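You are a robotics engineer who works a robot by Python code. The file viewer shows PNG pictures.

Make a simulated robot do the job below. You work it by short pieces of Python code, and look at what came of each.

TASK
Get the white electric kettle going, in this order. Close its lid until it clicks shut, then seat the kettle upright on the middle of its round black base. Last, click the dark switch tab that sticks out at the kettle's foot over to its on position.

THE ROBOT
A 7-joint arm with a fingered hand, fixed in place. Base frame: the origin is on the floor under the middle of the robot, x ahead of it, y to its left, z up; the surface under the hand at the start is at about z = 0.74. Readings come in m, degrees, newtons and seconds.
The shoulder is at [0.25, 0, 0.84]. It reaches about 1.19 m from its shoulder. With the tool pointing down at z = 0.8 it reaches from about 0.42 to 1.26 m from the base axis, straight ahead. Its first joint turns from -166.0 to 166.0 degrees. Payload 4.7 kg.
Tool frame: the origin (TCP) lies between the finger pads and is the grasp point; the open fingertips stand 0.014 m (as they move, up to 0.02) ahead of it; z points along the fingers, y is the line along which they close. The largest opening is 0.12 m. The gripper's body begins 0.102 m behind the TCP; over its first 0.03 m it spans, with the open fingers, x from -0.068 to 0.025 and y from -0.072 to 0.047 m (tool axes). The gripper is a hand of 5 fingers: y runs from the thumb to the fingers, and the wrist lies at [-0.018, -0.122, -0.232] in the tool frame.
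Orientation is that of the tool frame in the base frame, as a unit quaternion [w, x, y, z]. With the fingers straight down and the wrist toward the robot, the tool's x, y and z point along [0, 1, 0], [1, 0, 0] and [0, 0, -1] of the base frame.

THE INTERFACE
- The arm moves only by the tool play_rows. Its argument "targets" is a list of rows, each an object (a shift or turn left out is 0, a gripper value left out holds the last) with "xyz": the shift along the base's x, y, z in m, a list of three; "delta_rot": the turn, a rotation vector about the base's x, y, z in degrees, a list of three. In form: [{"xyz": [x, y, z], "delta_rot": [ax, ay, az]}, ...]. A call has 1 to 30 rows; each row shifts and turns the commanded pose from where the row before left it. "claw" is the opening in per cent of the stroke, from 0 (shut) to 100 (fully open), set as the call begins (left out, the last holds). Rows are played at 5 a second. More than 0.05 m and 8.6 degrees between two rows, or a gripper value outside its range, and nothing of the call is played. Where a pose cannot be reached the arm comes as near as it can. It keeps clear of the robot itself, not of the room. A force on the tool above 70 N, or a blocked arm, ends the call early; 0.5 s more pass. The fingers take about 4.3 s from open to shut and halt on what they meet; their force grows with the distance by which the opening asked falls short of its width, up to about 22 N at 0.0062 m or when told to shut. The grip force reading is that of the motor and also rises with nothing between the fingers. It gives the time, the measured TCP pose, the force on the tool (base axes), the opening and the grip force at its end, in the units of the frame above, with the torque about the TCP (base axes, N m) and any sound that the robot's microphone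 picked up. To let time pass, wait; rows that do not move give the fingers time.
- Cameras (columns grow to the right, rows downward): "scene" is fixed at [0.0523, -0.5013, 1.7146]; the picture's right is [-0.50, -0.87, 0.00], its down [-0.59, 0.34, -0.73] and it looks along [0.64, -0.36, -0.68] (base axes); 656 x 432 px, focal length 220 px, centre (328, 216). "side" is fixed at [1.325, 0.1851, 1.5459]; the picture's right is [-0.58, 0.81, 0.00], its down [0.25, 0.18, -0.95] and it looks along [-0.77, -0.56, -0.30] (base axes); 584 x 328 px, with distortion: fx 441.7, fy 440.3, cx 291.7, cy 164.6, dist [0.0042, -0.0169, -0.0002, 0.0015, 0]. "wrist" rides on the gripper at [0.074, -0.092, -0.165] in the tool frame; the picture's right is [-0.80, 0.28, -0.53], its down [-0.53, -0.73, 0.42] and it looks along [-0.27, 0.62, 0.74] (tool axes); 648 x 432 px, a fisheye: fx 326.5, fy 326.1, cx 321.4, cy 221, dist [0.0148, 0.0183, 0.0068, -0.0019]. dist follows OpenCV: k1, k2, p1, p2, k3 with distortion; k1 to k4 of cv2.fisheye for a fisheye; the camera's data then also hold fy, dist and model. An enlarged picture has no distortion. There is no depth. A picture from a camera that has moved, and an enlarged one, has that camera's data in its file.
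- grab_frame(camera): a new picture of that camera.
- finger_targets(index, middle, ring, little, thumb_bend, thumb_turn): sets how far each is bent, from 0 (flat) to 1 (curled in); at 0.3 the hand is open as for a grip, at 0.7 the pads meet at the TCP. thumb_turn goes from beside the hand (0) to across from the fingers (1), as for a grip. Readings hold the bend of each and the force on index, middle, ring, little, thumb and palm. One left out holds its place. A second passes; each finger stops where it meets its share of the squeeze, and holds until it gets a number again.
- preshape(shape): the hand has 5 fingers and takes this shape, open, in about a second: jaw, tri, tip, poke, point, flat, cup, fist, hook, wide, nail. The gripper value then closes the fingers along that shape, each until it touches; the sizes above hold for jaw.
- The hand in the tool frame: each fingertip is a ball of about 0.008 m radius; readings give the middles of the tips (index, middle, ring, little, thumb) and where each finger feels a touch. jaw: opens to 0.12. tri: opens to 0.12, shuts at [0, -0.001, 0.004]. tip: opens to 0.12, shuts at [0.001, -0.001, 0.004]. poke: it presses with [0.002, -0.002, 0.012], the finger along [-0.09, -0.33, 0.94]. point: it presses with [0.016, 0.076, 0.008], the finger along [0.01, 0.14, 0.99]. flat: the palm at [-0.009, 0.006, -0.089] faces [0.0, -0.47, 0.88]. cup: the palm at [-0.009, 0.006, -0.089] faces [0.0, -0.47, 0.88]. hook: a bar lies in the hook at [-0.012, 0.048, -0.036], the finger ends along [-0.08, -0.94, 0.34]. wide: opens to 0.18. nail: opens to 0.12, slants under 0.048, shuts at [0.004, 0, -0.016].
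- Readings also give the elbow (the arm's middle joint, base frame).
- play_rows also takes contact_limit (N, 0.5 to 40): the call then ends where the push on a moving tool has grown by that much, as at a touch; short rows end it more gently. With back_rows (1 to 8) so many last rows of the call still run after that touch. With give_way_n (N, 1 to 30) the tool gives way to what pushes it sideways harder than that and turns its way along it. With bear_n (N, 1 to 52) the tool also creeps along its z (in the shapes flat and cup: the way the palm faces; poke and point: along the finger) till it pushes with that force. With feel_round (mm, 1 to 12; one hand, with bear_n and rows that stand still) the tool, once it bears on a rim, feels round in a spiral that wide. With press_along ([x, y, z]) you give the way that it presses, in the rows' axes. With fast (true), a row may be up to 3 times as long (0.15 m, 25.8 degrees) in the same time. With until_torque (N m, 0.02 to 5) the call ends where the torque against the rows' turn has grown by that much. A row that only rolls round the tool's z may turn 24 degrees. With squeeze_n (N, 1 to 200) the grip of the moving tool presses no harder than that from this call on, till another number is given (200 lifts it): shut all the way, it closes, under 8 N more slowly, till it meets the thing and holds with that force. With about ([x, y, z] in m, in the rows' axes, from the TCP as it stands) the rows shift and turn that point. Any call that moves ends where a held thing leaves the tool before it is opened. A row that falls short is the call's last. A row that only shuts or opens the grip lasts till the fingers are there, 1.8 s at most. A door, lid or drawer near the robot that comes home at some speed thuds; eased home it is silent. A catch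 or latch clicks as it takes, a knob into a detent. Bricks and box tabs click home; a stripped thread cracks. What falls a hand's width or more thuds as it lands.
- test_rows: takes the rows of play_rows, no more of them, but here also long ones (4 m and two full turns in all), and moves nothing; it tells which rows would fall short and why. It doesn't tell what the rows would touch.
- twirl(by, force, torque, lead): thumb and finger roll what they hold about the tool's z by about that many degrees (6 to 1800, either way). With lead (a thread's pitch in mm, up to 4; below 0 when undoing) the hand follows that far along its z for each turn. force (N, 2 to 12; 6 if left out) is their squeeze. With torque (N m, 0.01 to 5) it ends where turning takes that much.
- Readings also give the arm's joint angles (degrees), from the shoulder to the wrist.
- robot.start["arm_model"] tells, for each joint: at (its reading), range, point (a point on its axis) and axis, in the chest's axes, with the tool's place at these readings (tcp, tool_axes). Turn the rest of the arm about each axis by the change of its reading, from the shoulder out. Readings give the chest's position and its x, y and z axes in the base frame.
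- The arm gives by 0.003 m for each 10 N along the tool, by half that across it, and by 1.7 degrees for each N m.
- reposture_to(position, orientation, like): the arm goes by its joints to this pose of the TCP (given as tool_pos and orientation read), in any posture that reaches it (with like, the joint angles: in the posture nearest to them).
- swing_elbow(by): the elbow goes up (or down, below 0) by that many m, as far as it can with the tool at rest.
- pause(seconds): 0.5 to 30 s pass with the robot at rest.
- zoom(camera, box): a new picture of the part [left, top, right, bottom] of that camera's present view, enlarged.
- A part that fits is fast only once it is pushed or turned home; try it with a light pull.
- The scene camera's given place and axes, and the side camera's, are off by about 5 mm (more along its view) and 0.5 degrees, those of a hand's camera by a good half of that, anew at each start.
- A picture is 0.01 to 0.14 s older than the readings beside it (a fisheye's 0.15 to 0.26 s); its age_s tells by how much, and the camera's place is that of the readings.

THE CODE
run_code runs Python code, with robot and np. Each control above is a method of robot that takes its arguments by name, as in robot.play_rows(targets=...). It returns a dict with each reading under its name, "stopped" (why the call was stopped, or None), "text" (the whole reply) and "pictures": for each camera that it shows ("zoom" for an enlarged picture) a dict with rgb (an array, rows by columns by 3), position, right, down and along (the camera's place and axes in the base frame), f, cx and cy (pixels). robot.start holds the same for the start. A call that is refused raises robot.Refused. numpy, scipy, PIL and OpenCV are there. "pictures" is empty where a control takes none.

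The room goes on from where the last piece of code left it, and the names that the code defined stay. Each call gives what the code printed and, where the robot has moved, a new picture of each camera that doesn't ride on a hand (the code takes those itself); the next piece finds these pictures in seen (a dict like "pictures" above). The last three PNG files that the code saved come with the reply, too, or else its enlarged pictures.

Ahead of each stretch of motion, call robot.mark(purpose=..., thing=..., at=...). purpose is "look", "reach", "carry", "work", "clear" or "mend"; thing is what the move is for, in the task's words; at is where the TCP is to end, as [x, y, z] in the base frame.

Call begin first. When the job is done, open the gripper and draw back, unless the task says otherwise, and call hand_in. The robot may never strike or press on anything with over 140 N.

Request:
begin()

```text
The code runs in /workdir/runs/start0.
t: 0.0
tool_pos: [0.8892, 0.041, 1.1077]
orientation: [-0.001, 0.707, 0.707, 0.0]
wrist_force: [0.7, -0.8, 0.0]
wrist_torque: [-0.03, -0.02, 0.0]
grip_width: 0.1195
finger_force: 0.0
shape: jaw
bend: [0.3, 0.3, 0.3, 0.3, 0.3, 0.97]
finger forces: [0.0, 0.0, 0.0, 0.0, 0.0, 0.0]
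fingertips: [[0.0076, 0.0677, 0.0044], [-0.0133, 0.0676, 0.0055], [-0.0329, 0.0682, 0.0009], [-0.0512, 0.0668, -0.0218], [0.0, -0.0688, 0.0028]]
joint angles: [-2.5, -0.3, 10.3, 82.4, -1.9, 50.6, 3.2]
elbow: [0.3325, 0.0029, 1.316]
chest position: [0.2499, 0.0, 0.8394]
chest axes: [[1.0, 0.0, -0.0001], [0.0, 1.0, 0.0], [0.0001, 0.0, 1.0]]
at 0 s; pictures: scene, side
```

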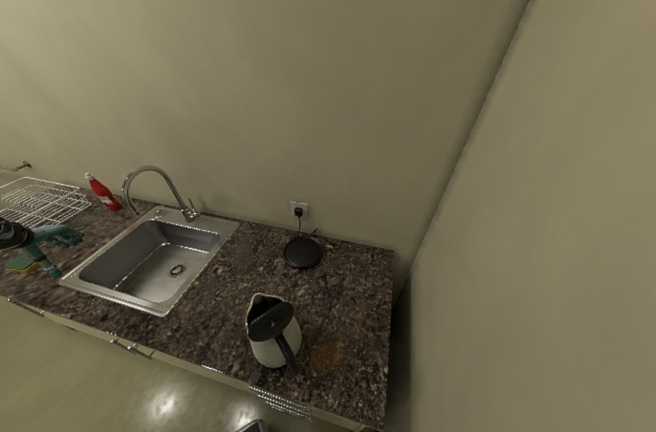

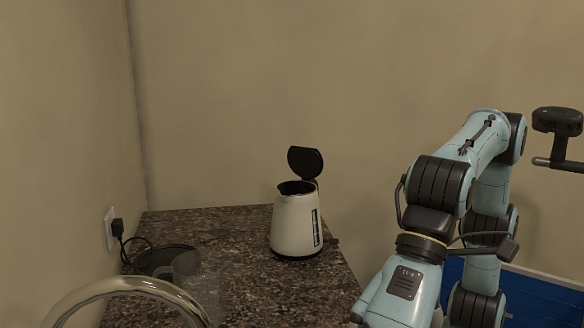

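```python
print(robot.start.keys())
print(robot.start['arm_model'])
for k,v in robot.start['pictures'].items():
    print(k,{a:b for a,b in v.items() if a!='rgb'})
from PIL import Image
z1=robot.zoom(camera='scene',box=[220,275,340,395])
z2=robot.zoom(camera='side',box=[240,135,370,275])
z3=robot.zoom(camera='scene',box=[210,190,350,290])
for z in (z1,z2,z3):
    print({a:b for a,b in z['pictures']['zoom'].items() if a!='rgb'}, z['pictures']['zoom']['rgb'].shape)
```

```text
dict_keys(['stopped', 'text', 't', 'tool_pos', 'orientation', 'wrist_force', 'wrist_torque', 'grip_width', 'finger_force', 'shape', 'bend', 'finger forces', 'fingertips', 'joint angles', 'elbow', 'chest position', 'chest axes', 'pictures', 'arm_model'])
{'at': [-2.51, -0.28, 10.28, 82.44, -1.95, 50.6, 3.23], 'range': [[-164.0, 164.0], [-84.0, 118.0], [-26.0, 95.0], [2.0, 147.0], [-164.0, 164.0], [-115.0, 115.0], [-172.0, 172.0]], 'point': [[-0.0001, 0.0, -0.1599], [-0.0001, 0.0, 0.0001], [-0.0013, -0.0001, 0.2439], [0.0828, 0.0036, 0.4766], [0.2227, 0.0097, 0.5132], [0.5162, 0.0226, 0.5007], [0.5583, 0.0226, 0.4448]], 'axis': [[0.0001, 0.0, -1.0], [-0.0438, 0.999, 0.0], [-0.0438, 0.999, 0.0], [-0.0438, 0.999, 0.0], [0.9981, 0.0438, -0.0424], [-0.0452, 0.9984, -0.0339], [0.6019, 0.0001, -0.7986]], 'slides': [False, False, False, False, False, False, False], 'tcp': [0.6387, 0.0405, 0.2685], 'tool_axes': [[-0.0002, 1.0, 0.0], [1.0, 0.0002, 0.0001], [0.0001, 0.0, -1.0]]}
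scene {'position': array([ 0.0523, -0.5013,  1.7146]), 'right': array([-0.4964, -0.8681,  0.    ]), 'down': array([-0.5899,  0.3373, -0.7337]), 'along': array([ 0.6369, -0.3642, -0.6795]), 'f': 220.2, 'cx': 328.0, 'cy': 216.0, 'age_s': 0.069}
wrist {'position': array([0.7969, 0.1144, 1.2743]), 'right': array([ 0.2799, -0.8038,  0.525 ]), 'down': array([-0.7322, -0.5324, -0.4247]), 'along': array([ 0.6209, -0.2654, -0.7375]), 'f': 326.5, 'cx': 321.4, 'cy': 221.0, 'fy': 326.1, 'dist': array([ 0.0148,  0.0183,  0.0068, -0.0019]), 'model': 'fisheye', 'age_s': 0.167}
side {'position': array([1.325 , 0.1851, 1.5459]), 'right': array([-0.5838,  0.8119,  0.    ]), 'down': array([ 0.2459,  0.1768, -0.953 ]), 'along': array([-0.7738, -0.5564, -0.3029]), 'f': 441.7, 'cx': 291.7, 'cy': 164.6, 'fy': 440.3, 'dist': array([ 0.0042, -0.0169, -0.0002,  0.0015,  0.    ]), 'model': 'radial', 'age_s': 0.082}
{'position': array([ 0.0523, -0.5013,  1.7146]), 'right': array([-0.4964, -0.8681,  0.    ]), 'down': array([-0.5899,  0.3373, -0.7337]), 'along': array([ 0.6369, -0.3642, -0.6795]), 'f': 792.7, 'cx': 500.8, 'cy': -212.4, 'age_s': 0.069} (432, 656, 3)
{'position': array([1.325 , 0.1851, 1.5459]), 'right': array([-0.5838,  0.8119,  0.    ]), 'down': array([ 0.2459,  0.1768, -0.953 ]), 'along': array([-0.7738, -0.5564, -0.3029]), 'f': 1029.1, 'cx': 261.2, 'cy': 69.1, 'age_s': 0.082} (327, 584, 3)
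{'position': array([ 0.0523, -0.5013,  1.7146]), 'right': array([-0.4964, -0.8681,  0.    ]), 'down': array([-0.5899,  0.3373, -0.7337]), 'along': array([ 0.6369, -0.3642, -0.6795]), 'f': 951.3, 'cx': 535.4, 'cy': 112.3, 'age_s': 0.069} (432, 656, 3)
at 0 s; pictures: 002_zoom.png, 003_zoom.png, 004_zoom.png
```

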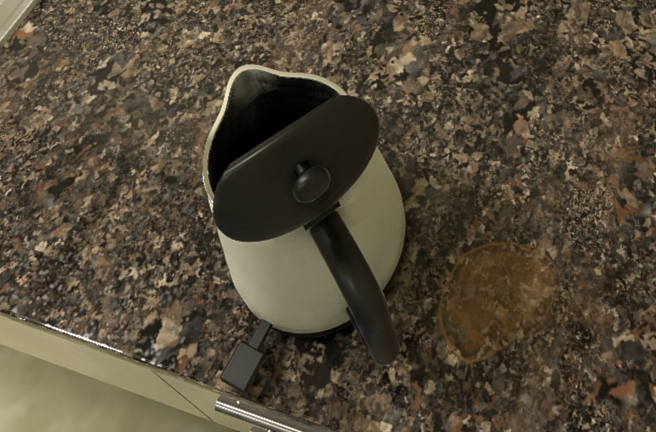

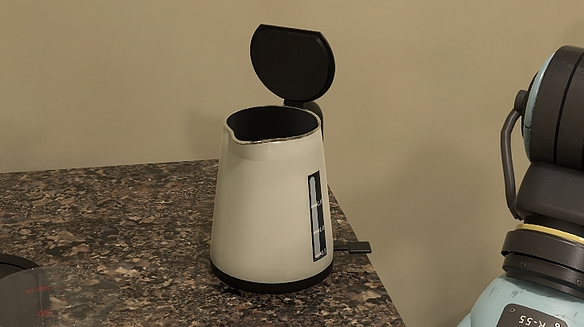

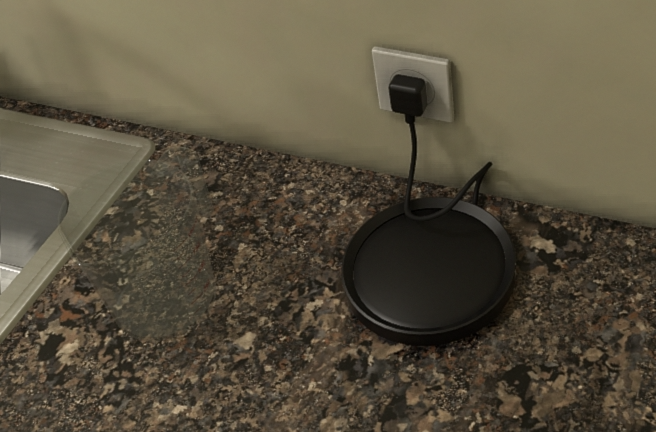

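```python
za=robot.zoom(camera='side',box=[90,195,250,328])
zb=robot.zoom(camera='side',box=[100,210,200,280])
w=robot.grab_frame(camera='wrist')
Image.fromarray(za['pictures']['zoom']['rgb']).resize((1168,654),Image.LANCZOS).save('a.png')
Image.fromarray(zb['pictures']['zoom']['rgb']).resize((1168,654),Image.LANCZOS).save('b.png')
Image.fromarray(w['pictures']['wrist']['rgb']).save('c.png')
for z in (za,zb):
    print({a:b for a,b in z['pictures']['zoom'].items() if a!='rgb'}, z['pictures']['zoom']['rgb'].shape)
```

```text
{'position': array([1.325 , 0.1851, 1.5459]), 'right': array([-0.5838,  0.8119,  0.    ]), 'down': array([ 0.2459,  0.1768, -0.953 ]), 'along': array([-0.7738, -0.5564, -0.3029]), 'f': 1080.2, 'cx': 590.3, 'cy': -74.6, 'age_s': 0.082} (327, 584, 3)
{'position': array([1.325 , 0.1851, 1.5459]), 'right': array([-0.5838,  0.8119,  0.    ]), 'down': array([ 0.2459,  0.1768, -0.953 ]), 'along': array([-0.7738, -0.5564, -0.3029]), 'f': 2053.5, 'cx': 951.8, 'cy': -212.0, 'age_s': 0.082} (327, 584, 3)
at 0 s; pictures: a.png, b.png, c.png
```

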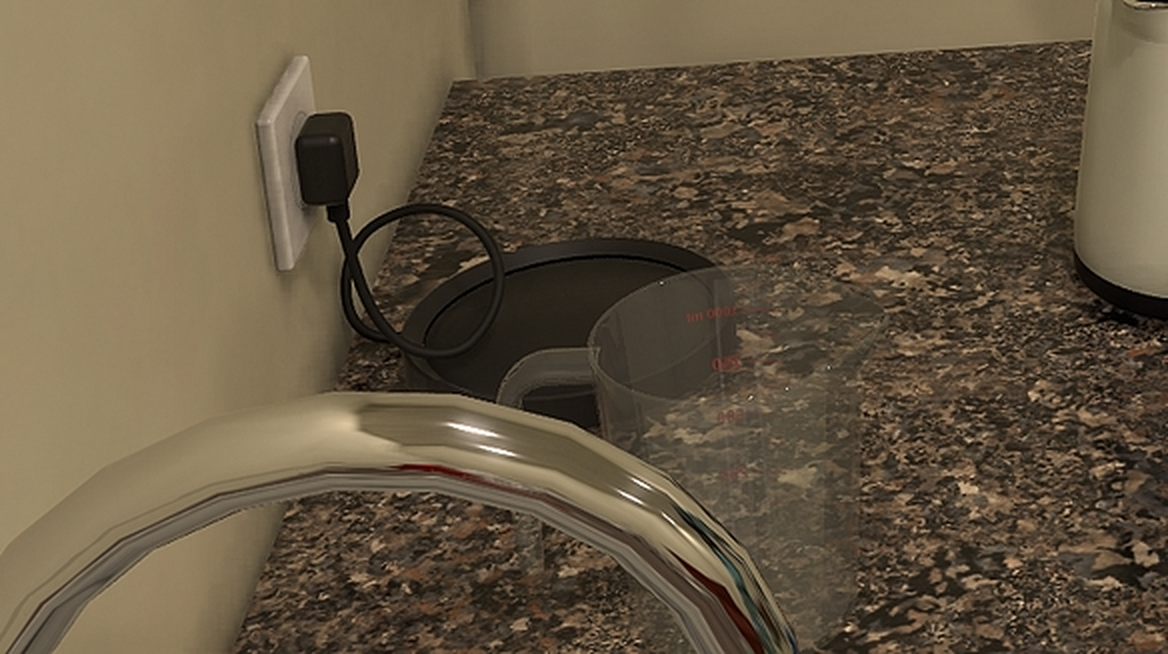

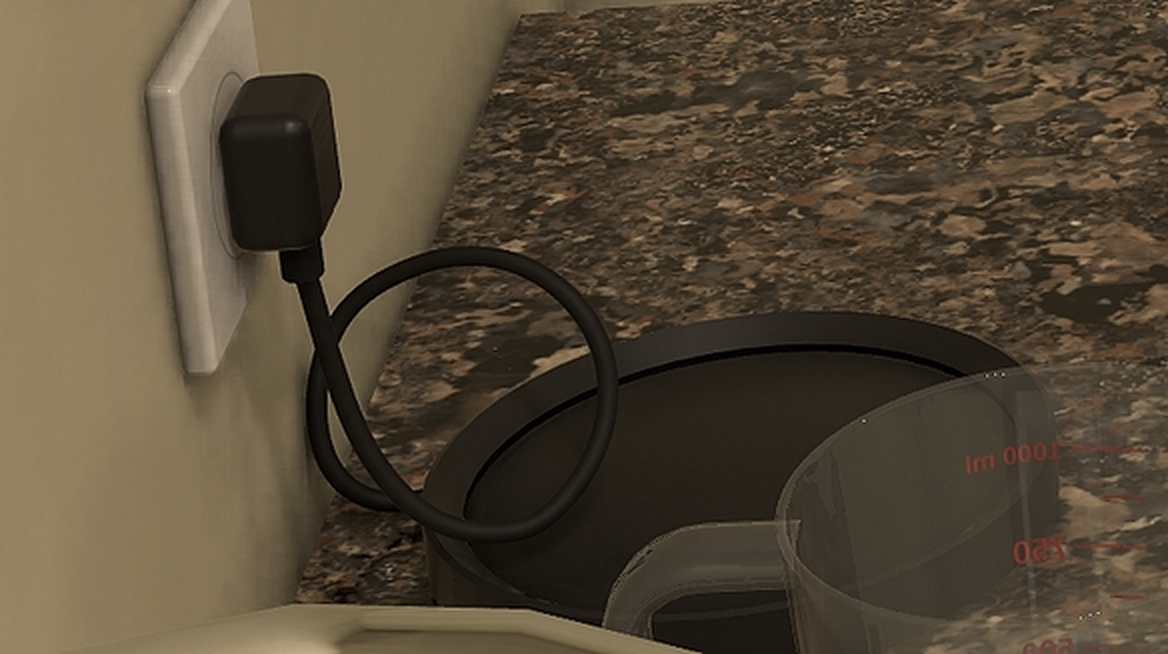

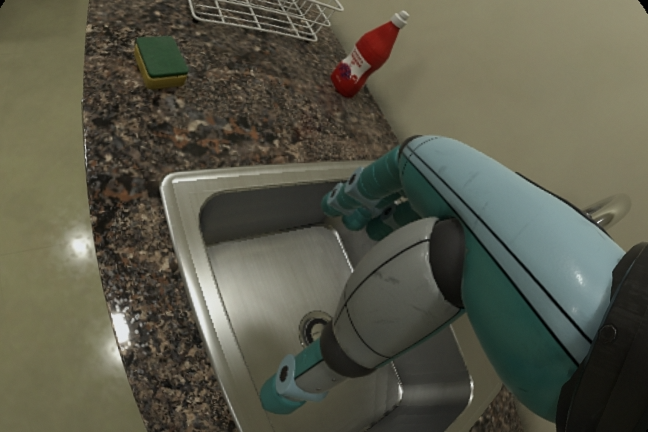

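```python
import cv2
from scipy.spatial.transform import Rotation as Rot
from scipy.optimize import least_squares
from PIL import ImageDraw
def ray(c,u,v):
    fy=c.get('fy',c['f'])
    if c.get('model')=='fisheye':
        K=np.array([[c['f'],0,c['cx']],[0,fy,c['cy']],[0,0,1]])
        x,y=(u-c['cx'])/c['f'],(v-c['cy'])/fy
        td=np.hypot(x,y); th=td; k=c['dist']
        for _ in range(20):
            th=td/(1+k[0]*th**2+k[1]*th**4+k[2]*th**6+k[3]*th**8)
        s=np.sin(th)/max(td,1e-9)
        d=x*s*c['right']+y*s*c['down']+np.cos(th)*c['along']
    elif c.get('model')=='radial':
        K=np.array([[c['f'],0,c['cx']],[0,fy,c['cy']],[0,0,1]])
        x,y=cv2.undistortPoints(np.array([[[u,v]]],float),K,np.array(c['dist']))[0,0]
        d=x*c['right']+y*c['down']+c['along']
    else:
        d=(u-c['cx'])/c['f']*c['right']+(v-c['cy'])/fy*c['down']+c['along']
    return np.array(c['position']),d/np.linalg.norm(d)
def proj(c,P):
    P=np.atleast_2d(P)-c['position']
    X=np.stack([P@c['right'],P@c['down'],P@c['along']],1)
    fy=c.get('fy',c['f'])
    if c.get('model')=='fisheye':
        r=np.hypot(X[:,0],X[:,1]); th=np.arctan2(r,X[:,2]);k=c['dist']
        td=th*(1+k[0]*th**2+k[1]*th**4+k[2]*th**6+k[3]*th**8)
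        return np.stack([c['cx']+c['f']*td*X[:,0]/r,c['cy']+fy*td*X[:,1]/r],1)
    if c.get('model')=='radial':
        K=np.array([[c['f'],0,c['cx']],[0,fy,c['cy']],[0,0,1]])
        return cv2.projectPoints(X,np.zeros(3),np.zeros(3),K,np.array(c['dist']))[0][:,0]
    return np.stack([c['cx']+c['f']*X[:,0]/X[:,2],c['cy']+fy*X[:,1]/X[:,2]],1)
def tri(*rays):
    A=np.zeros((3,3));b=np.zeros(3)
    for o,d in rays:
        M=np.eye(3)-np.outer(d,d);A+=M;b+=M@o
    P=np.linalg.solve(A,b)
    return P.round(4),[round(float(np.linalg.norm(np.cross(P-o,d))),4) for o,d in rays]
def atz(r,z):
    o,d=r; return o+d*(z-o[2])/d[2]
def Z(cam,box,name=None,s=2):
    c=dict(robot.zoom(camera=cam,box=box)['pictures']['zoom'])
    h,w=c['rgb'].shape[:2]
    im=Image.fromarray(c['rgb']).resize((w*s,h*s),Image.LANCZOS)
    c['rgb']=np.array(im); c['f']*=s; c['cx']=(c['cx'])*s; c['cy']=(c['cy'])*s
    if 'fy' in c: c['fy']*=s
    if name: show(c,name)
    return c
def show(c,name,pts=(),lines=(),g=0.65):
    im=Image.fromarray((255*(c['rgb']/255.)**g).astype(np.uint8)); d=ImageDraw.Draw(im)
    for L in lines:
        d.line([tuple(p) for p in proj(c,L)],fill=(0,255,0),width=1)
    for p in pts:
        u,v=proj(c,p)[0]; d.ellipse([u-3,v-3,u+3,v+3],outline=(255,0,0))
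    im.save(name)
S1=Z('scene',[220,280,340,392],'a.png')
D1=Z('side',[250,140,360,205],'b.png')
D2=Z('side',[250,205,360,270],'c.png')
```

```text
at 0 s; pictures: a.png, b.png, c.png
```

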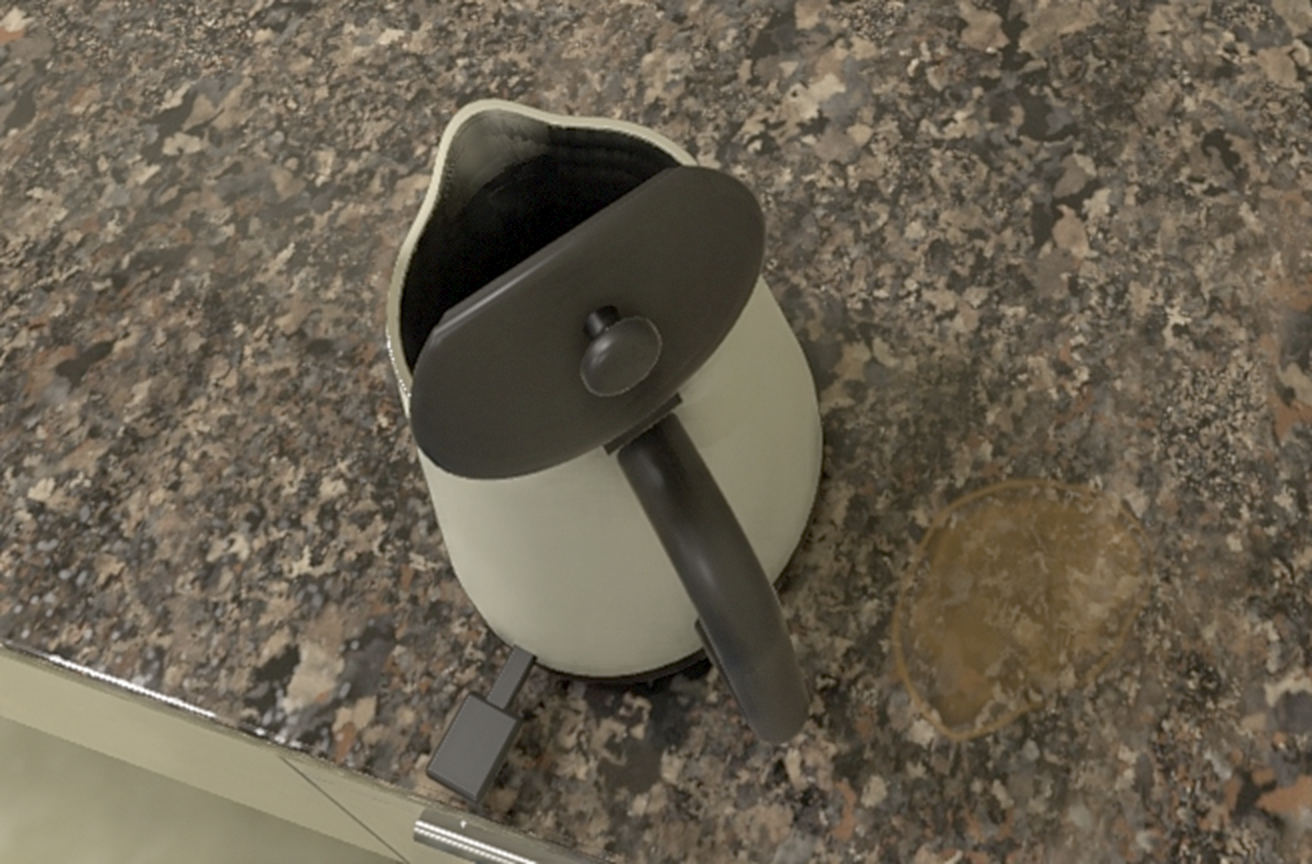

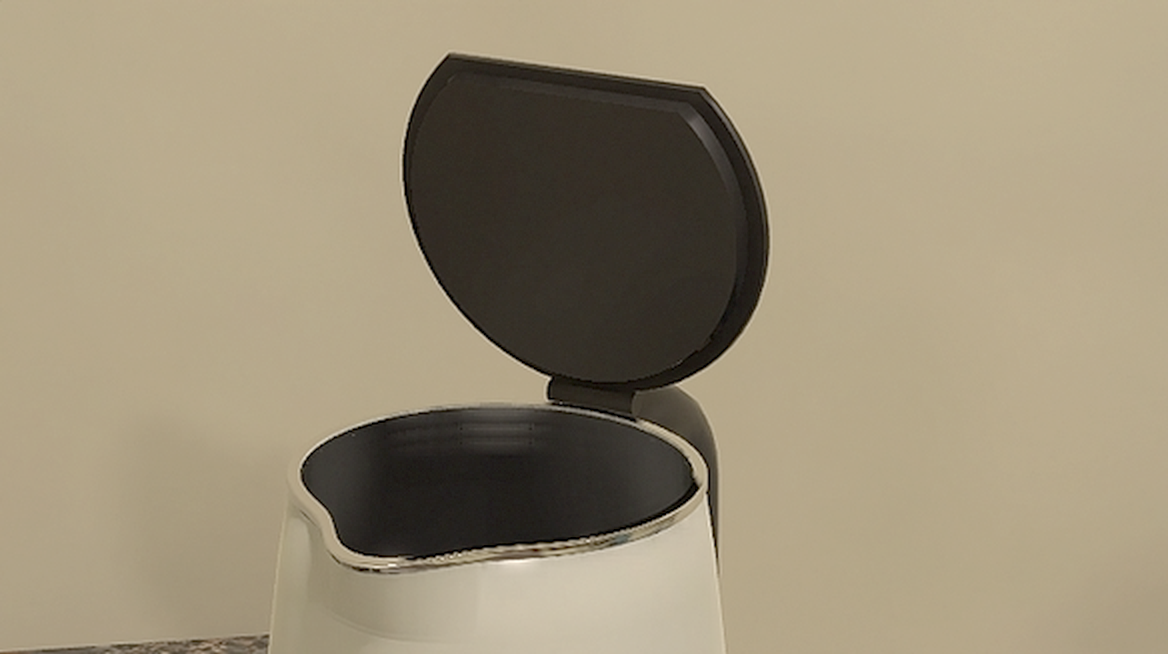

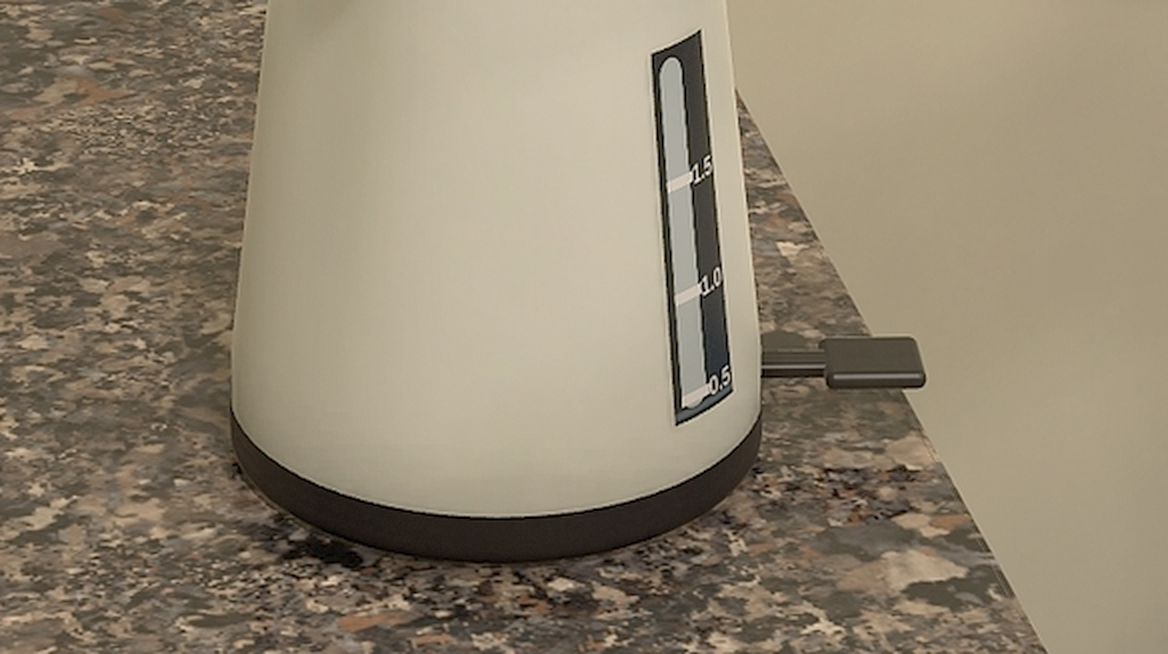

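```python
print('spout',tri(ray(S1,478,104),ray(D1,360,566)))
print('lid corner L(+y)',tri(ray(S1,443,312),ray(D1,702,89)))
print('lid corner R',tri(ray(S1,668,168),ray(D1,450,55)))
print('hinge +y',tri(ray(S1,607,450),ray(D1,640,403)))
print('hinge -y',tri(ray(S1,679,400),ray(D1,550,388)))
print('tab outer +y corner',tri(ray(S1,427,772),ray(D2,924,375)))
print('tab outer -y corner',tri(ray(S1,476,800),ray(D2,915,338)))
print('tab inner +y corner',tri(ray(S1,470,692),ray(D2,832,376)))
print('tab inner -y corner',tri(ray(S1,520,720),ray(D2,826,339)))
S2=Z('scene',[268,195,340,275],'a.png')
D3=Z('side',[100,200,210,285],'b.png')
S3=Z('scene',[140,190,420,432],'c.png')
```

```text
spout (array([ 0.438 , -0.4803,  1.1032]), [0.002, 0.002])
lid corner L(+y) (array([ 0.311 , -0.4561,  1.2117]), [0.0009, 0.0009])
lid corner R (array([ 0.3222, -0.531 ,  1.2109]), [0.0044, 0.0044])
hinge +y (array([ 0.2951, -0.4831,  1.1076]), [0.0032, 0.0032])
hinge -y (array([ 0.299 , -0.5106,  1.1072]), [0.0048, 0.0048])
tab outer +y corner (array([ 0.2916, -0.3817,  0.9332]), [0.0041, 0.0041])
tab outer -y corner (array([ 0.2739, -0.3952,  0.9338]), [0.004, 0.004])
tab inner +y corner (array([ 0.3085, -0.403 ,  0.9334]), [0.0042, 0.0042])
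tab inner -y corner (array([ 0.2899, -0.4167,  0.9336]), [0.0038, 0.0038])
at 0 s; pictures: a.png, b.png, c.png
```

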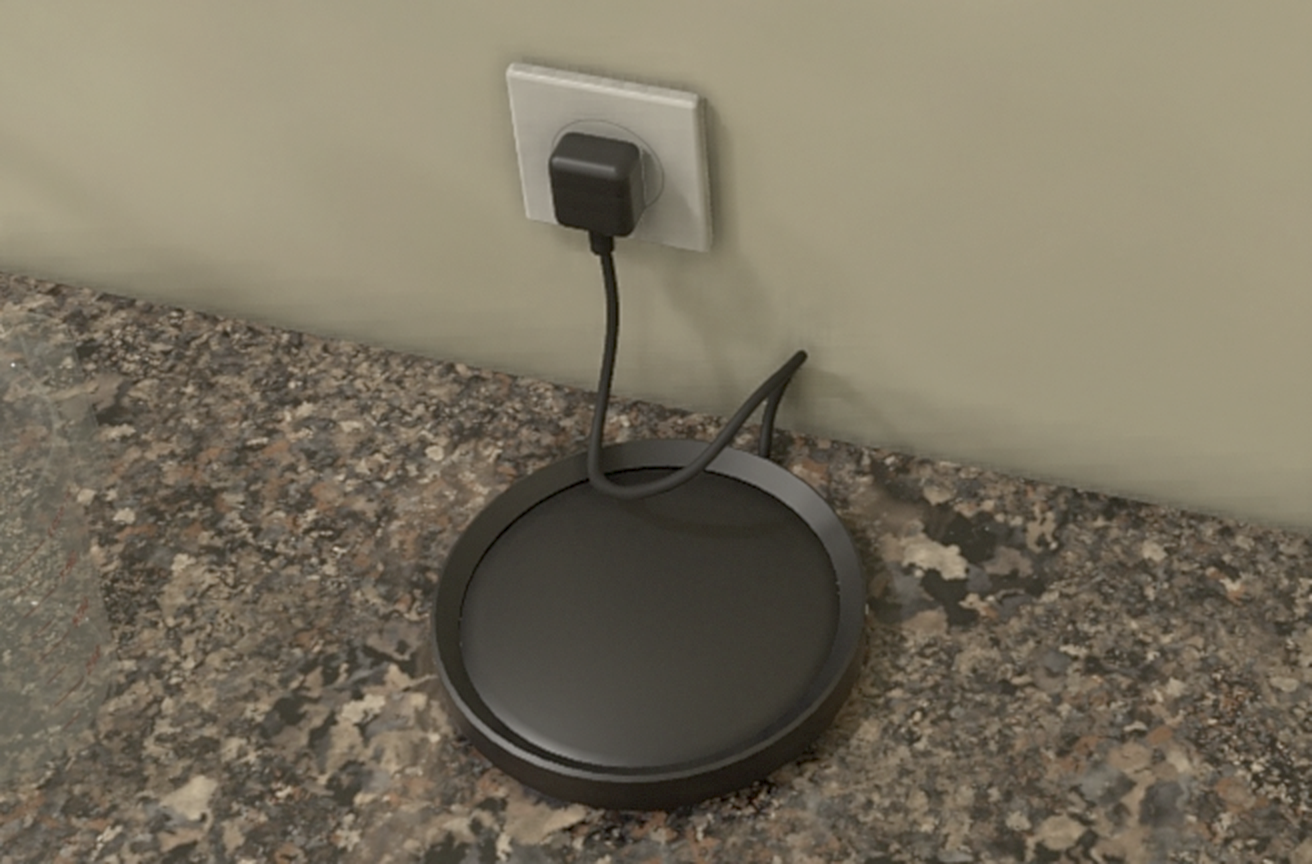

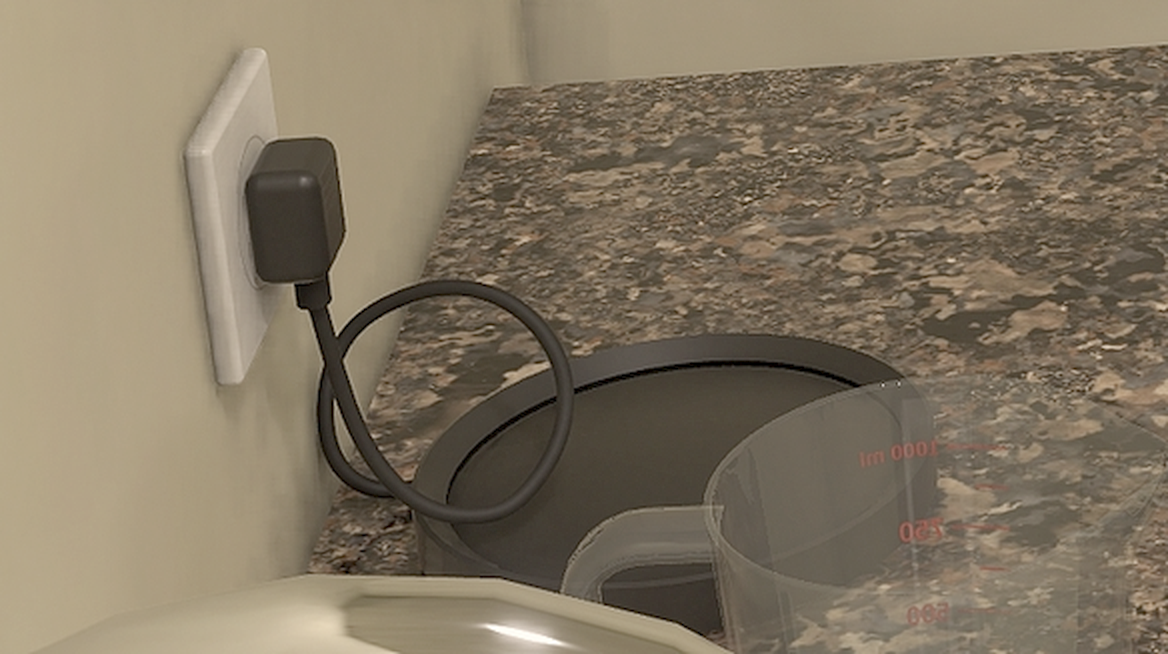

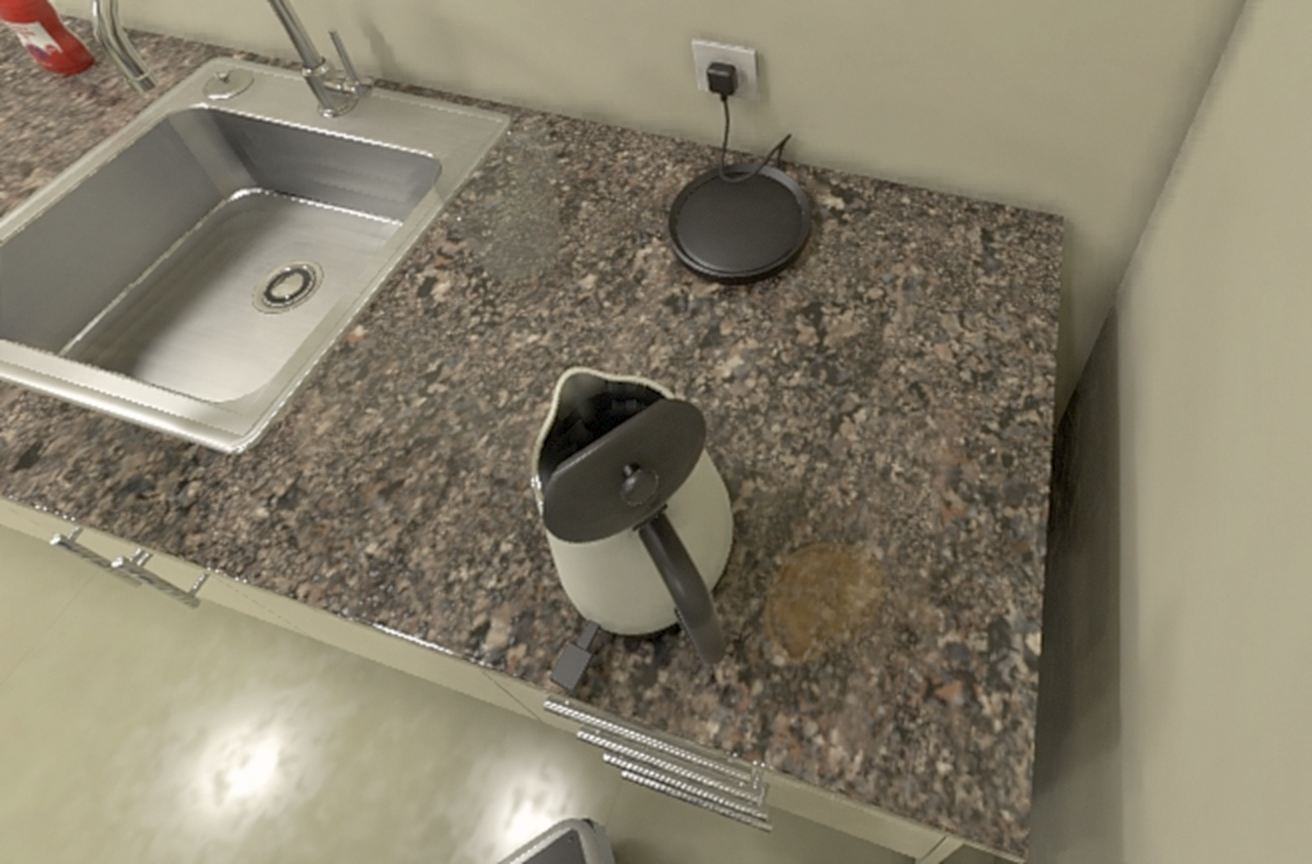

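```python
print('counter corner',tri(ray(S3,1063,216),ray(D3,493,88)))
print('socket TL',tri(ray(S2,510,68),ray(D3,203,152)))
print('socket TR',tri(ray(S2,697,99),ray(D3,265,50)))
print('socket BL',tri(ray(S2,528,219),ray(D3,238,383)))
def circ(c,r,z,n=90):
    a=np.linspace(0,2*np.pi,n); return np.stack([c[0]+r*np.cos(a),c[1]+r*np.sin(a),z+0*a],1)
def fitc(obs,x0):
    def res(p):
        return [np.linalg.norm(atz(ray(c,u,v),p[2])[:2]-p[:2])-p[3] for c,u,v in obs]
    s=least_squares(res,x0); return s.x.round(4),np.round(s.fun,4)
# base inner floor edge
obs=[(S2,u,v) for u,v in [(460,620),(480,558),(530,508),(650,467),(760,490),(820,545),(838,600),(505,718),(560,755),(620,768)]]+[(D3,u,v) for u,v in [(447,495),(470,452),(520,414),(620,376),(740,361),(810,369),(855,386)]]
print('base inner',fitc(obs,[0.6,-0.7,0.92,0.08]))
obs=[(S2,u,v) for u,v in [(433,615),(452,548),(510,486),(580,450),(660,439),(770,461),(840,520),(865,600),(840,680),(760,750),(640,781),(540,762),(460,700)]]+[(D3,u,v) for u,v in [(413,490),(440,440),(500,393),(600,352),(740,334),(830,342),(900,375),(932,420)]]
print('base outer',fitc(obs,[0.6,-0.7,0.92,0.09]))
obs=[(S1,u,v) for u,v in [(388,300),(390,350),(405,400),(610,118),(660,137),(690,157)]]+[(D1,u,v) for u,v in [(288,475),(320,440),(400,411),(480,402),(660,428),(700,455),(709,485),(680,515),(610,540)]]
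print('kettle rim',fitc(obs,[0.36,-0.49,1.1,0.06]))
obs=[(S1,u,v) for u,v in [(550,668),(610,677),(680,659),(790,555),(815,495),(822,440),(480,615)]]+[(D2,u,v) for u,v in [(232,410),(262,455),(340,495),(500,517),(640,496),(720,460),(760,410)]]
print('kettle white bottom',fitc(obs,[0.36,-0.49,.92,0.08]))
for z in (0.9,):
    print('edge',[atz(ray(S3,u,v),z).round(3) for u,v in [(0,497),(400,635),(800,785),(1025,858)]])
    print('edge side',[atz(ray(D2,u,v),z).round(3) for u,v in [(738,92),(1043,652)]])
    print('wall',[atz(ray(S3,u,v),z).round(3) for u,v in [(200,42),(600,120),(1063,216)]])
    print('jug foot',atz(ray(S3,515,240),z))
    print('tap foot',atz(ray(S3,335,105),z))
    print('kettle foot',[atz(ray(D2,u,v),z).round(3) for u,v in [(240,470),(350,540),(500,562),(650,537),(750,470)]])
sc=robot.start['pictures']['scene'];sd=robot.start['pictures']['side']
print('tap top',tri(ray(sc,147,168),ray(sd,125,285)))
```

```text
counter corner (array([ 0.4576, -1.0866,  0.9076]), [0.0043, 0.0043])
socket TL (array([ 0.8005, -0.7377,  1.0982]), [0.0034, 0.0034])
socket TR (array([ 0.7423, -0.7947,  1.0988]), [0.0025, 0.0025])
socket BL (array([ 0.7993, -0.7361,  1.0169]), [0.0048, 0.0048])
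base inner (array([ 0.6472, -0.7159,  0.9246,  0.0798]), array([ 0.0006, -0.0006, -0.0029, -0.0052, -0.0063, -0.0052, -0.0031,
        0.0007,  0.0027,  0.003 ,  0.0058,  0.0065,  0.0061,  0.0038,
        0.001 , -0.0019, -0.0049]))
base outer (array([ 0.6474, -0.717 ,  0.9304,  0.0901]), array([ 0.0016,  0.0009, -0.0012, -0.0023, -0.005 , -0.0055, -0.005 ,
       -0.0026,  0.0001,  0.0019,  0.0031,  0.0026,  0.0019,  0.0051,
        0.0047,  0.0048,  0.0047,  0.0012, -0.0004, -0.0048, -0.0057]))
kettle rim (array([ 0.3631, -0.4855,  1.107 ,  0.058 ]), array([-0.0008,  0.001 ,  0.0044, -0.0042, -0.0035, -0.0012,  0.0049,
        0.0023,  0.0016,  0.0008, -0.0016, -0.0024, -0.0017, -0.0007,
        0.001 ]))
kettle white bottom (array([ 0.3618, -0.4877,  0.9309,  0.0826]), array([ 0.0034,  0.004 ,  0.0033, -0.0002, -0.0019, -0.004 ,  0.0012,
       -0.0002,  0.0022,  0.0027,  0.0009, -0.002 , -0.0035, -0.0058]))
edge [array([0.712, 0.056, 0.9  ]), array([ 0.396, -0.267,  0.9  ]), array([ 0.135, -0.524,  0.9  ]), array([ 0.016, -0.65 ,  0.9  ])]
edge side [array([ 0.09 , -0.577,  0.9  ]), array([ 0.359, -0.309,  0.9  ])]
wall [array([ 1.433, -0.106,  0.9  ]), array([ 0.931, -0.619,  0.9  ]), array([ 0.458, -1.087,  0.9  ])]
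jug foot [ 0.77398842 -0.4575261   0.9       ]
tap foot [ 1.15902322 -0.28349287  0.9       ]
kettle foot [array([ 0.408, -0.551,  0.9  ]), array([ 0.422, -0.5  ,  0.9  ]), array([ 0.407, -0.458,  0.9  ]), array([ 0.37 , -0.431,  0.9  ]), array([ 0.32 , -0.428,  0.9  ])]
tap top (array([ 1.0727, -0.2531,  1.2543]), [0.0108, 0.0108])
at 0 s; pictures: none, as the robot has not moved
```

```python
def rectify(c,x0,y0,n,res,z):
    xs=x0+np.arange(n[0])*res; ys=y0+np.arange(n[1])*res
    X,Y=np.meshgrid(xs,ys)
    uv=proj(c,np.stack([X.ravel(),Y.ravel(),np.full(X.size,z)],1)).astype(np.float32)-0.5
    return cv2.remap(c['rgb'],uv[:,0].reshape(X.shape),uv[:,1].reshape(X.shape),cv2.INTER_LINEAR)
matches=[]
ims=[]
for P in [(0.5,-0.6),(0.52,-0.45),(0.45,-0.35),(0.55,-0.33),(0.45,-0.75),(0.45,-0.95),(0.33,-0.8),(0.6,-0.55),(0.62,-0.42),(0.55,-0.88),(0.35,-0.68),(0.25,-0.78)]:
    P3=np.array([*P,0.905])
    u,v=proj(sc,P3)[0]; a=Z('scene',[int(u-45),int(v-30),int(u+45),int(v+30)],s=1)
    u,v=proj(sd,P3)[0]
    if v>315: print(P,'out');continue
    b=Z('side',[int(u-50),int(v-28),int(u+50),min(328,int(v+28))],s=1)
    ra=rectify(a,P[0]-.07,P[1]-.07,(140,140),.001,0.905); rb=rectify(b,P[0]-.035,P[1]-.035,(70,70),.001,0.905)
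    ga=cv2.GaussianBlur(cv2.cvtColor(ra,cv2.COLOR_RGB2GRAY),(0,0),1.0);gb=cv2.GaussianBlur(cv2.cvtColor(rb,cv2.COLOR_RGB2GRAY),(0,0),1.0)
    m=cv2.matchTemplate(ga,gb,cv2.TM_CCOEFF_NORMED); _,mx,_,loc=cv2.minMaxLoc(m)
    d=(np.array(loc)-35)*.001
    print(P,round(mx,2),d)
    if mx>0.6: matches.append((P3+[*d,0],P3))
H=Z('scene',[0,200,110,290],'a.png')
H2=Z('side',[330,90,584,328],'b.png')
def Rq(q): return Rot.from_quat([q[1],q[2],q[3],q[0]])
R0=Rq(robot.start['orientation']);p0=np.array(robot.start['tool_pos'])
show(H,'a.png',pts=[p0+R0.apply(t) for t in robot.start['fingertips']])
```

```text
(0.5, -0.6) 0.91 [0.003 0.013]
(0.52, -0.45) 0.32 [ 0.021 -0.009]
(0.45, -0.35) 0.93 [0.004 0.013]
(0.55, -0.33) 0.86 [0.003 0.013]
(0.45, -0.75) 0.98 [0.003 0.013]
(0.45, -0.95) 0.98 [0.003 0.014]
(0.33, -0.8) 0.99 [0.004 0.013]
(0.6, -0.55) 0.69 [0.003 0.013]
(0.62, -0.42) 0.97 [0.003 0.013]
(0.55, -0.88) 0.92 [0.002 0.014]
(0.35, -0.68) 0.99 [0.004 0.013]
(0.25, -0.78) 0.97 [0.005 0.013]
at 0 s; pictures: b.png, a.png
```

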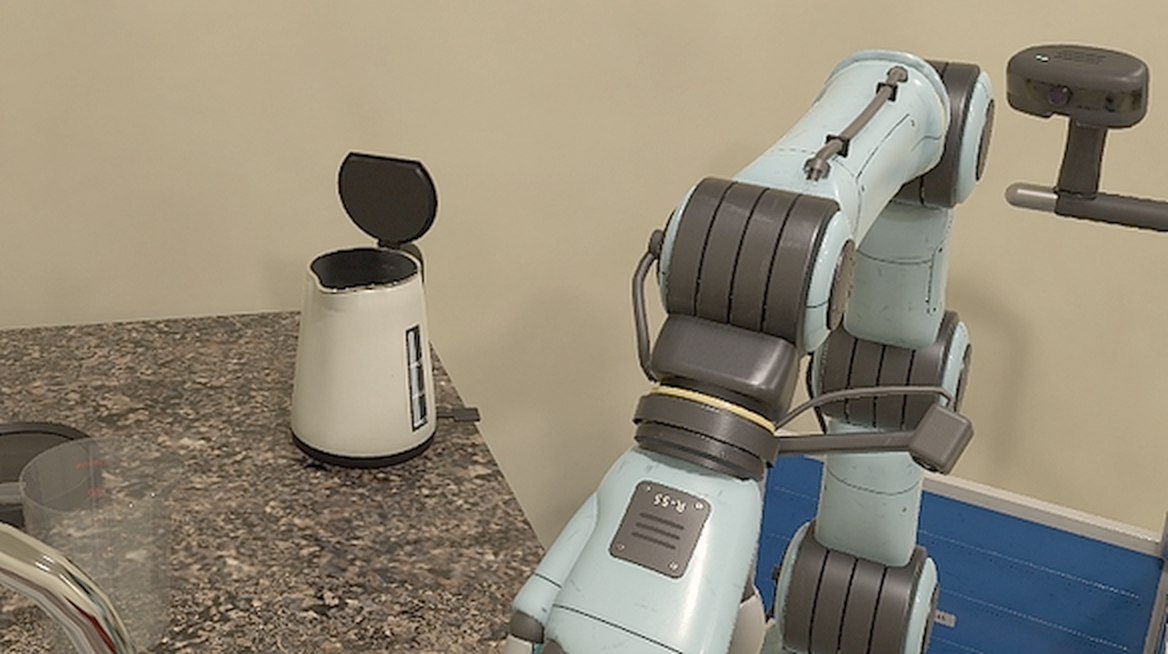

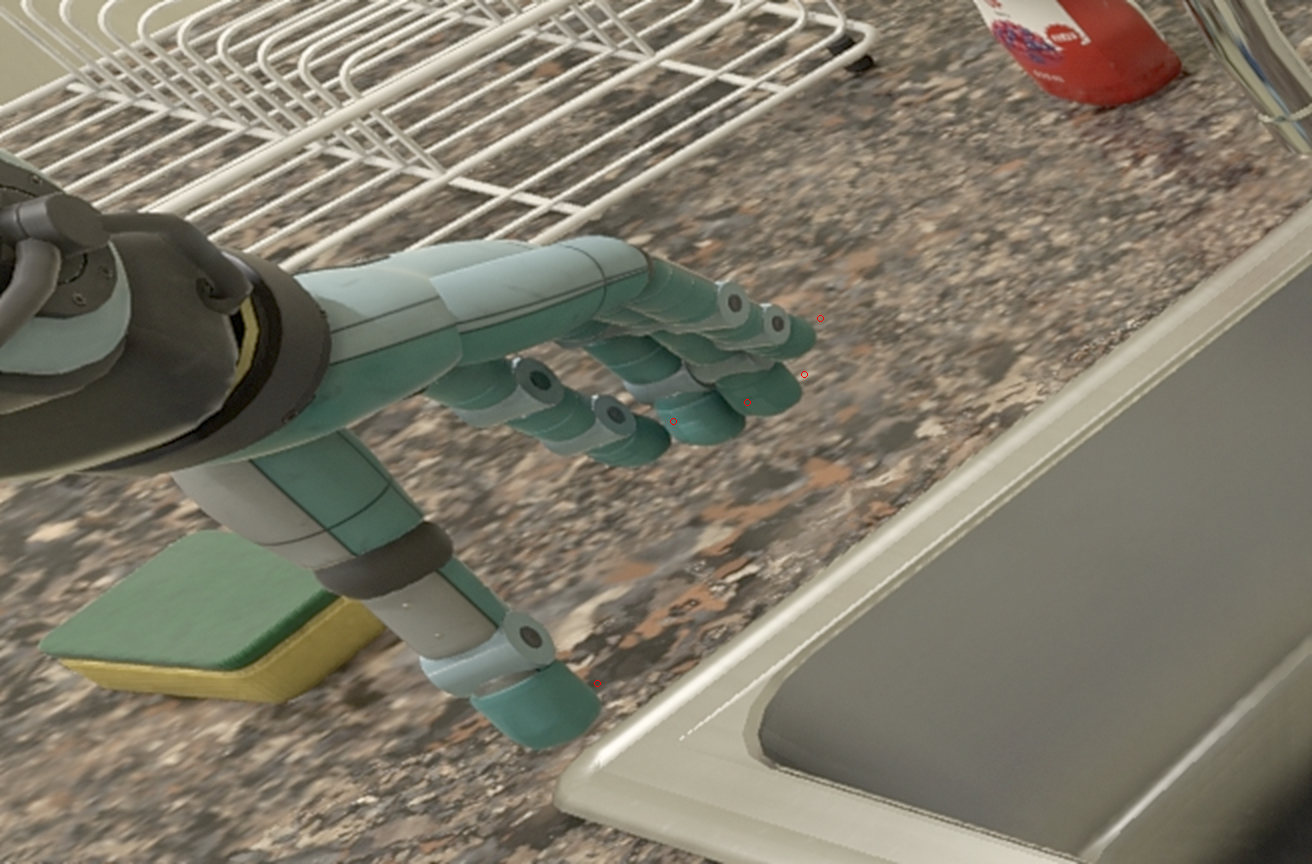

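```python
def which(c): 
    if np.linalg.norm(c['position']-sc['position'])<1e-3: return 0
    if np.linalg.norm(c['position']-sd['position'])<1e-3: return 1
    return None
def adj(c,p):
    c=dict(c); r=Rot.from_rotvec(p[3:6])
    c['position']=c['position']+p[:3]
    for k in('right','down','along'): c[k]=r.apply(c[k])
    return c
CP=np.zeros(13)
def C(c,cp=None):
    cp=CP if cp is None else cp
    i=which(c); return c if i is None else adj(c,cp[6*i:6*i+6])
plane=[(proj(sc,a)[0],proj(sd,b)[0]) for a,b in matches]
known=[(H,uv,p0+R0.apply(t),0.003) for uv,t in zip([(795,336),(776,392),(718,419),(644,441),(567,712)],robot.start['fingertips'])]
pairs=[((S1,427,772),(D2,924,375)),((S1,476,800),(D2,915,338)),((S1,520,720),(D2,826,339)),((S1,679,400),(D1,550,388)),((S1,607,450),(D1,640,403)),((S2,510,68),(D3,203,152)),((S2,697,99),(D3,265,50)),((S2,528,219),(D3,238,383))]
def bares(p):
    r=[]
    for i in(0,1):
        r+=list(p[6*i:6*i+3]/0.004)+list(p[6*i+3:6*i+6]/np.radians(0.35))
    a,b=C(sc,p),C(sd,p)
    for ua,ub in plane:
        r+=list((atz(ray(a,*ua),p[12])-atz(ray(b,*ub),p[12]))[:2]/0.001)
    for c,uv,P,s in known:
        o,d=ray(C(c,p),*uv); r+=list(np.cross(P-o,d)/s)
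    for A,B in pairs:
        o1,d1=ray(C(A[0],p),*A[1:]);o2,d2=ray(C(B[0],p),*B[1:]);n=np.cross(d1,d2)
        r.append((o1-o2)@n/np.linalg.norm(n)/0.002)
    return np.array(r)
s=least_squares(bares,np.r_[np.zeros(12),0.905],x_scale=0.005);CP=s.x
print(CP.round(4),s.cost,np.sqrt(np.diag(np.linalg.inv(s.jac.T@s.jac))).round(4))
def T(*obs): return tri(*[ray(C(c),u,v) for c,u,v in obs])
def remeasure():
    print('spout',T((S1,478,104),(D1,360,566)))
    print('lid L',T((S1,443,312),(D1,702,89)),'R',T((S1,668,168),(D1,450,55)))
    print('hinge',T((S1,607,450),(D1,640,403)),T((S1,679,400),(D1,550,388)))
    print('tab',T((S1,427,772),(D2,924,375)),T((S1,476,800),(D2,915,338)),T((S1,470,692),(D2,832,376)),T((S1,520,720),(D2,826,339)))
    s1,s2,d1,d2,d3=map(C,(S1,S2,D1,D2,D3))
    obs=[(s2,u,v) for u,v in [(460,620),(480,558),(530,508),(650,467),(760,490),(820,545),(838,600),(505,718),(560,755),(620,768)]]+[(d3,u,v) for u,v in [(447,495),(470,452),(520,414),(620,376),(740,361),(810,369),(855,386)]]
    print('base inner',fitc(obs,[0.6,-0.7,0.92,0.08]))
    obs=[(s2,u,v) for u,v in [(433,615),(452,548),(510,486),(580,450),(660,439),(770,461),(840,520),(865,600),(840,680),(760,750),(640,781),(540,762),(460,700)]]+[(d3,u,v) for u,v in [(413,490),(440,440),(500,393),(600,352),(740,334),(830,342),(900,375),(932,420)]]
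    print('base outer',fitc(obs,[0.6,-0.7,0.92,0.09]))
    obs=[(s1,u,v) for u,v in [(388,300),(390,350),(610,118),(660,137),(690,157)]]+[(d1,u,v) for u,v in [(288,475),(320,440),(400,411),(480,402),(660,428),(700,455),(709,485),(680,515),(610,540)]]
    print('kettle rim',fitc(obs,[0.36,-0.49,1.1,0.06]))
    obs=[(s1,u,v) for u,v in [(550,668),(610,677),(680,659),(790,555),(815,495),(822,440),(480,615)]]+[(d2,u,v) for u,v in [(232,410),(262,455),(340,495),(500,517),(640,496),(720,460),(760,410)]]
    print('kettle white bottom',fitc(obs,[0.36,-0.49,.92,0.08]))
remeasure()
# cord
cs=[(603,255),(611,320),(603,400),(594,465),(605,487),(630,495),(680,478),(720,445),(755,398),(785,372),(803,355)]
cd=np.array([(318,310),(333,370),(360,440),(400,490),(470,517),(520,497),(555,450),(567,390),(545,335),(500,298),(440,287),(380,310),(340,350),(324,410)],float)
cdd=np.concatenate([np.linspace(cd[i],cd[i+1],8,endpoint=False) for i in range(len(cd)-1)])
for uv in cs:
    o=[T((S2,*uv),(D3,*q)) for q in cdd]; e=np.array([x[1][0] for x in o])
    print(uv,[(i,o[i][0],e[i]) for i in range(len(e)) if e[i]<0.002 and e[i]<=e[max(0,i-2):i+3].min()])
```

```text
[ 5.500e-03 -7.000e-04 -1.400e-03 -4.400e-03 -2.600e-03 -2.300e-03
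 -1.000e-03  1.700e-03 -3.000e-04 -1.200e-03 -1.300e-03  0.000e+00
  9.105e-01] 327.7730907435684 [0.0035 0.0034 0.0032 0.0025 0.003  0.003  0.0037 0.0029 0.0029 0.0013
 0.0015 0.0031 0.0029]
spout (array([ 0.4412, -0.4813,  1.1044]), [0.0021, 0.0021])
lid L (array([ 0.3148, -0.4566,  1.2123]), [0.003, 0.003]) R (array([ 0.3256, -0.5313,  1.212 ]), [0.0007, 0.0007])
hinge (array([ 0.2992, -0.4837,  1.1085]), [0.0008, 0.0008]) (array([ 0.303 , -0.5112,  1.1083]), [0.0008, 0.0008])
tab (array([ 0.2966, -0.3829,  0.9341]), [0.0002, 0.0002]) (array([ 0.2789, -0.3963,  0.9347]), [0.0003, 0.0003]) (array([ 0.3133, -0.4042,  0.9344]), [0.0002, 0.0002]) (array([ 0.2947, -0.4178,  0.9346]), [0.0006, 0.0006])
base inner (array([ 0.6516, -0.7184,  0.9263,  0.0785]), array([ 0.0001,  0.0004, -0.0004, -0.0006, -0.0013, -0.0012, -0.0003,
       -0.0012,  0.0007,  0.0012,  0.0009,  0.0011,  0.0009,  0.0002,
        0.0005, -0.0001, -0.0011]))
base outer (array([ 0.6516, -0.7188,  0.9323,  0.0893]), array([-0.0002,  0.0006,  0.0005,  0.001 , -0.0005, -0.0004, -0.0008,
       -0.0001,  0.0007,  0.0007,  0.0005, -0.0005, -0.001 ,  0.0004,
       -0.0007, -0.0005,  0.0007, -0.0001,  0.0007, -0.001 , -0.    ]))
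kettle rim (array([ 0.3624, -0.489 ,  1.1046,  0.0597]), array([-0.0001, -0.0008,  0.0016, -0.0001,  0.0003, -0.0002, -0.0015,
       -0.0003,  0.0004,  0.0006, -0.    ,  0.0002,  0.    ,  0.    ]))
kettle white bottom (array([ 0.3637, -0.4891,  0.9277,  0.0789]), array([ 0.0003,  0.0006,  0.0003, -0.0004, -0.0001, -0.0002, -0.0003,
       -0.0005,  0.0007,  0.0006, -0.0002, -0.0008,  0.    ,  0.    ]))
(603, 255) [(1, array([ 0.7603, -0.7549,  1.0212]), np.float64(0.0004))]
(611, 320) [(12, array([ 0.7558, -0.7535,  0.9872]), np.float64(0.0003)), (80, array([ 0.7234, -0.7418,  1.0209]), np.float64(0.0003))]
(603, 400) [(25, array([ 0.7449, -0.7414,  0.9528]), np.float64(0.0006)), (67, array([ 0.7008, -0.7266,  1.0027]), np.float64(0.0004))]
(594, 465) [(36, array([ 0.7224, -0.7262,  0.9416]), np.float64(0.0001)), (53, array([ 0.6979, -0.7178,  0.9697]), np.float64(0.0002))]
(605, 487) [(48, array([ 0.6988, -0.722 ,  0.9537]), np.float64(0.0006))]
(630, 495) [(48, array([ 0.6934, -0.7305,  0.9486]), np.float64(0.0002))]
(680, 478) [(31, array([ 0.7129, -0.7613,  0.9224]), np.float64(0.0001)), (59, array([ 0.6765, -0.7472,  0.9671]), np.float64(0.0005))]
(720, 445) [(25, array([ 0.7185, -0.7837,  0.9258]), np.float64(0.0006)), (67, array([ 0.6743, -0.7654,  0.9796]), np.float64(0.0005))]
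(755, 398) [(16, array([ 0.7222, -0.8039,  0.9421]), np.float64(0.0006)), (76, array([ 0.6828, -0.7862,  0.9885]), np.float64(0.0))]
(785, 372) [(10, array([ 0.7182, -0.8177,  0.9562]), np.float64(0.0002)), (83, array([ 0.6919, -0.8049,  0.9857]), np.float64(0.0004)), (84, array([ 0.6937, -0.8061,  0.9845]), np.float64(0.0004)), (103, array([ 0.7227, -0.8199,  0.9514]), np.float64(0.0005))]
(803, 355) [(6, array([ 0.7156, -0.8257,  0.9654]), np.float64(0.0004)), (96, array([ 0.713 , -0.824 ,  0.9674]), np.float64(0.0005))]
at 0 s; pictures: none, as the robot has not moved
```

```python
print(bares(CP).round(1), s.status, s.nfev)
def gn(f,x,it=15,h=1e-4):
    x=np.array(x,float)
    for _ in range(it):
        r=np.array(f(x));J=np.stack([(np.array(f(x+h*e))-np.array(f(x-h*e)))/(2*h) for e in np.eye(len(x))],1)
        x-=np.linalg.lstsq(J,r,rcond=None)[0]
    return x,np.array(f(x)),J
x,r,J=gn(bares,CP,5);print(x.round(4),r.round(1))
```

```text
[  1.4  -0.2  -0.4  -0.7  -0.4  -0.4  -0.3   0.4  -0.1  -0.2  -0.2   0.
  -0.2   0.1   0.1   0.3  -0.4   0.3  -0.3  -0.2  -0.    0.1   0.   -0.2
   0.3   0.1   0.1   0.2  -0.4   0.2  -0.    0.1   0.5  -0.1  -6.1  -6.4
 -14.8  -2.5  -1.3  -4.8   2.8   1.    5.    6.    6.3  14.5  -0.2   0.6
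   0.3  -0.2  -0.3  -0.6   0.8  -0.8  -0.3  -1.1   0.8] 2 4
[ 5.500e-03 -7.000e-04 -1.400e-03 -4.400e-03 -2.600e-03 -2.300e-03
 -1.000e-03  1.700e-03 -3.000e-04 -1.200e-03 -1.300e-03  0.000e+00
  9.105e-01] [  1.4  -0.2  -0.4  -0.7  -0.4  -0.4  -0.3   0.4  -0.1  -0.2  -0.2   0.
  -0.2   0.1   0.1   0.3  -0.4   0.3  -0.3  -0.2  -0.    0.1   0.   -0.2
   0.3   0.1   0.1   0.2  -0.4   0.2  -0.    0.1   0.5  -0.1  -6.1  -6.4
 -14.8  -2.5  -1.3  -4.8   2.8   1.    5.    6.    6.3  14.5  -0.2   0.6
   0.3  -0.2  -0.3  -0.6   0.8  -0.8  -0.3  -1.1   0.8]
at 0 s; pictures: none, as the robot has not moved
```

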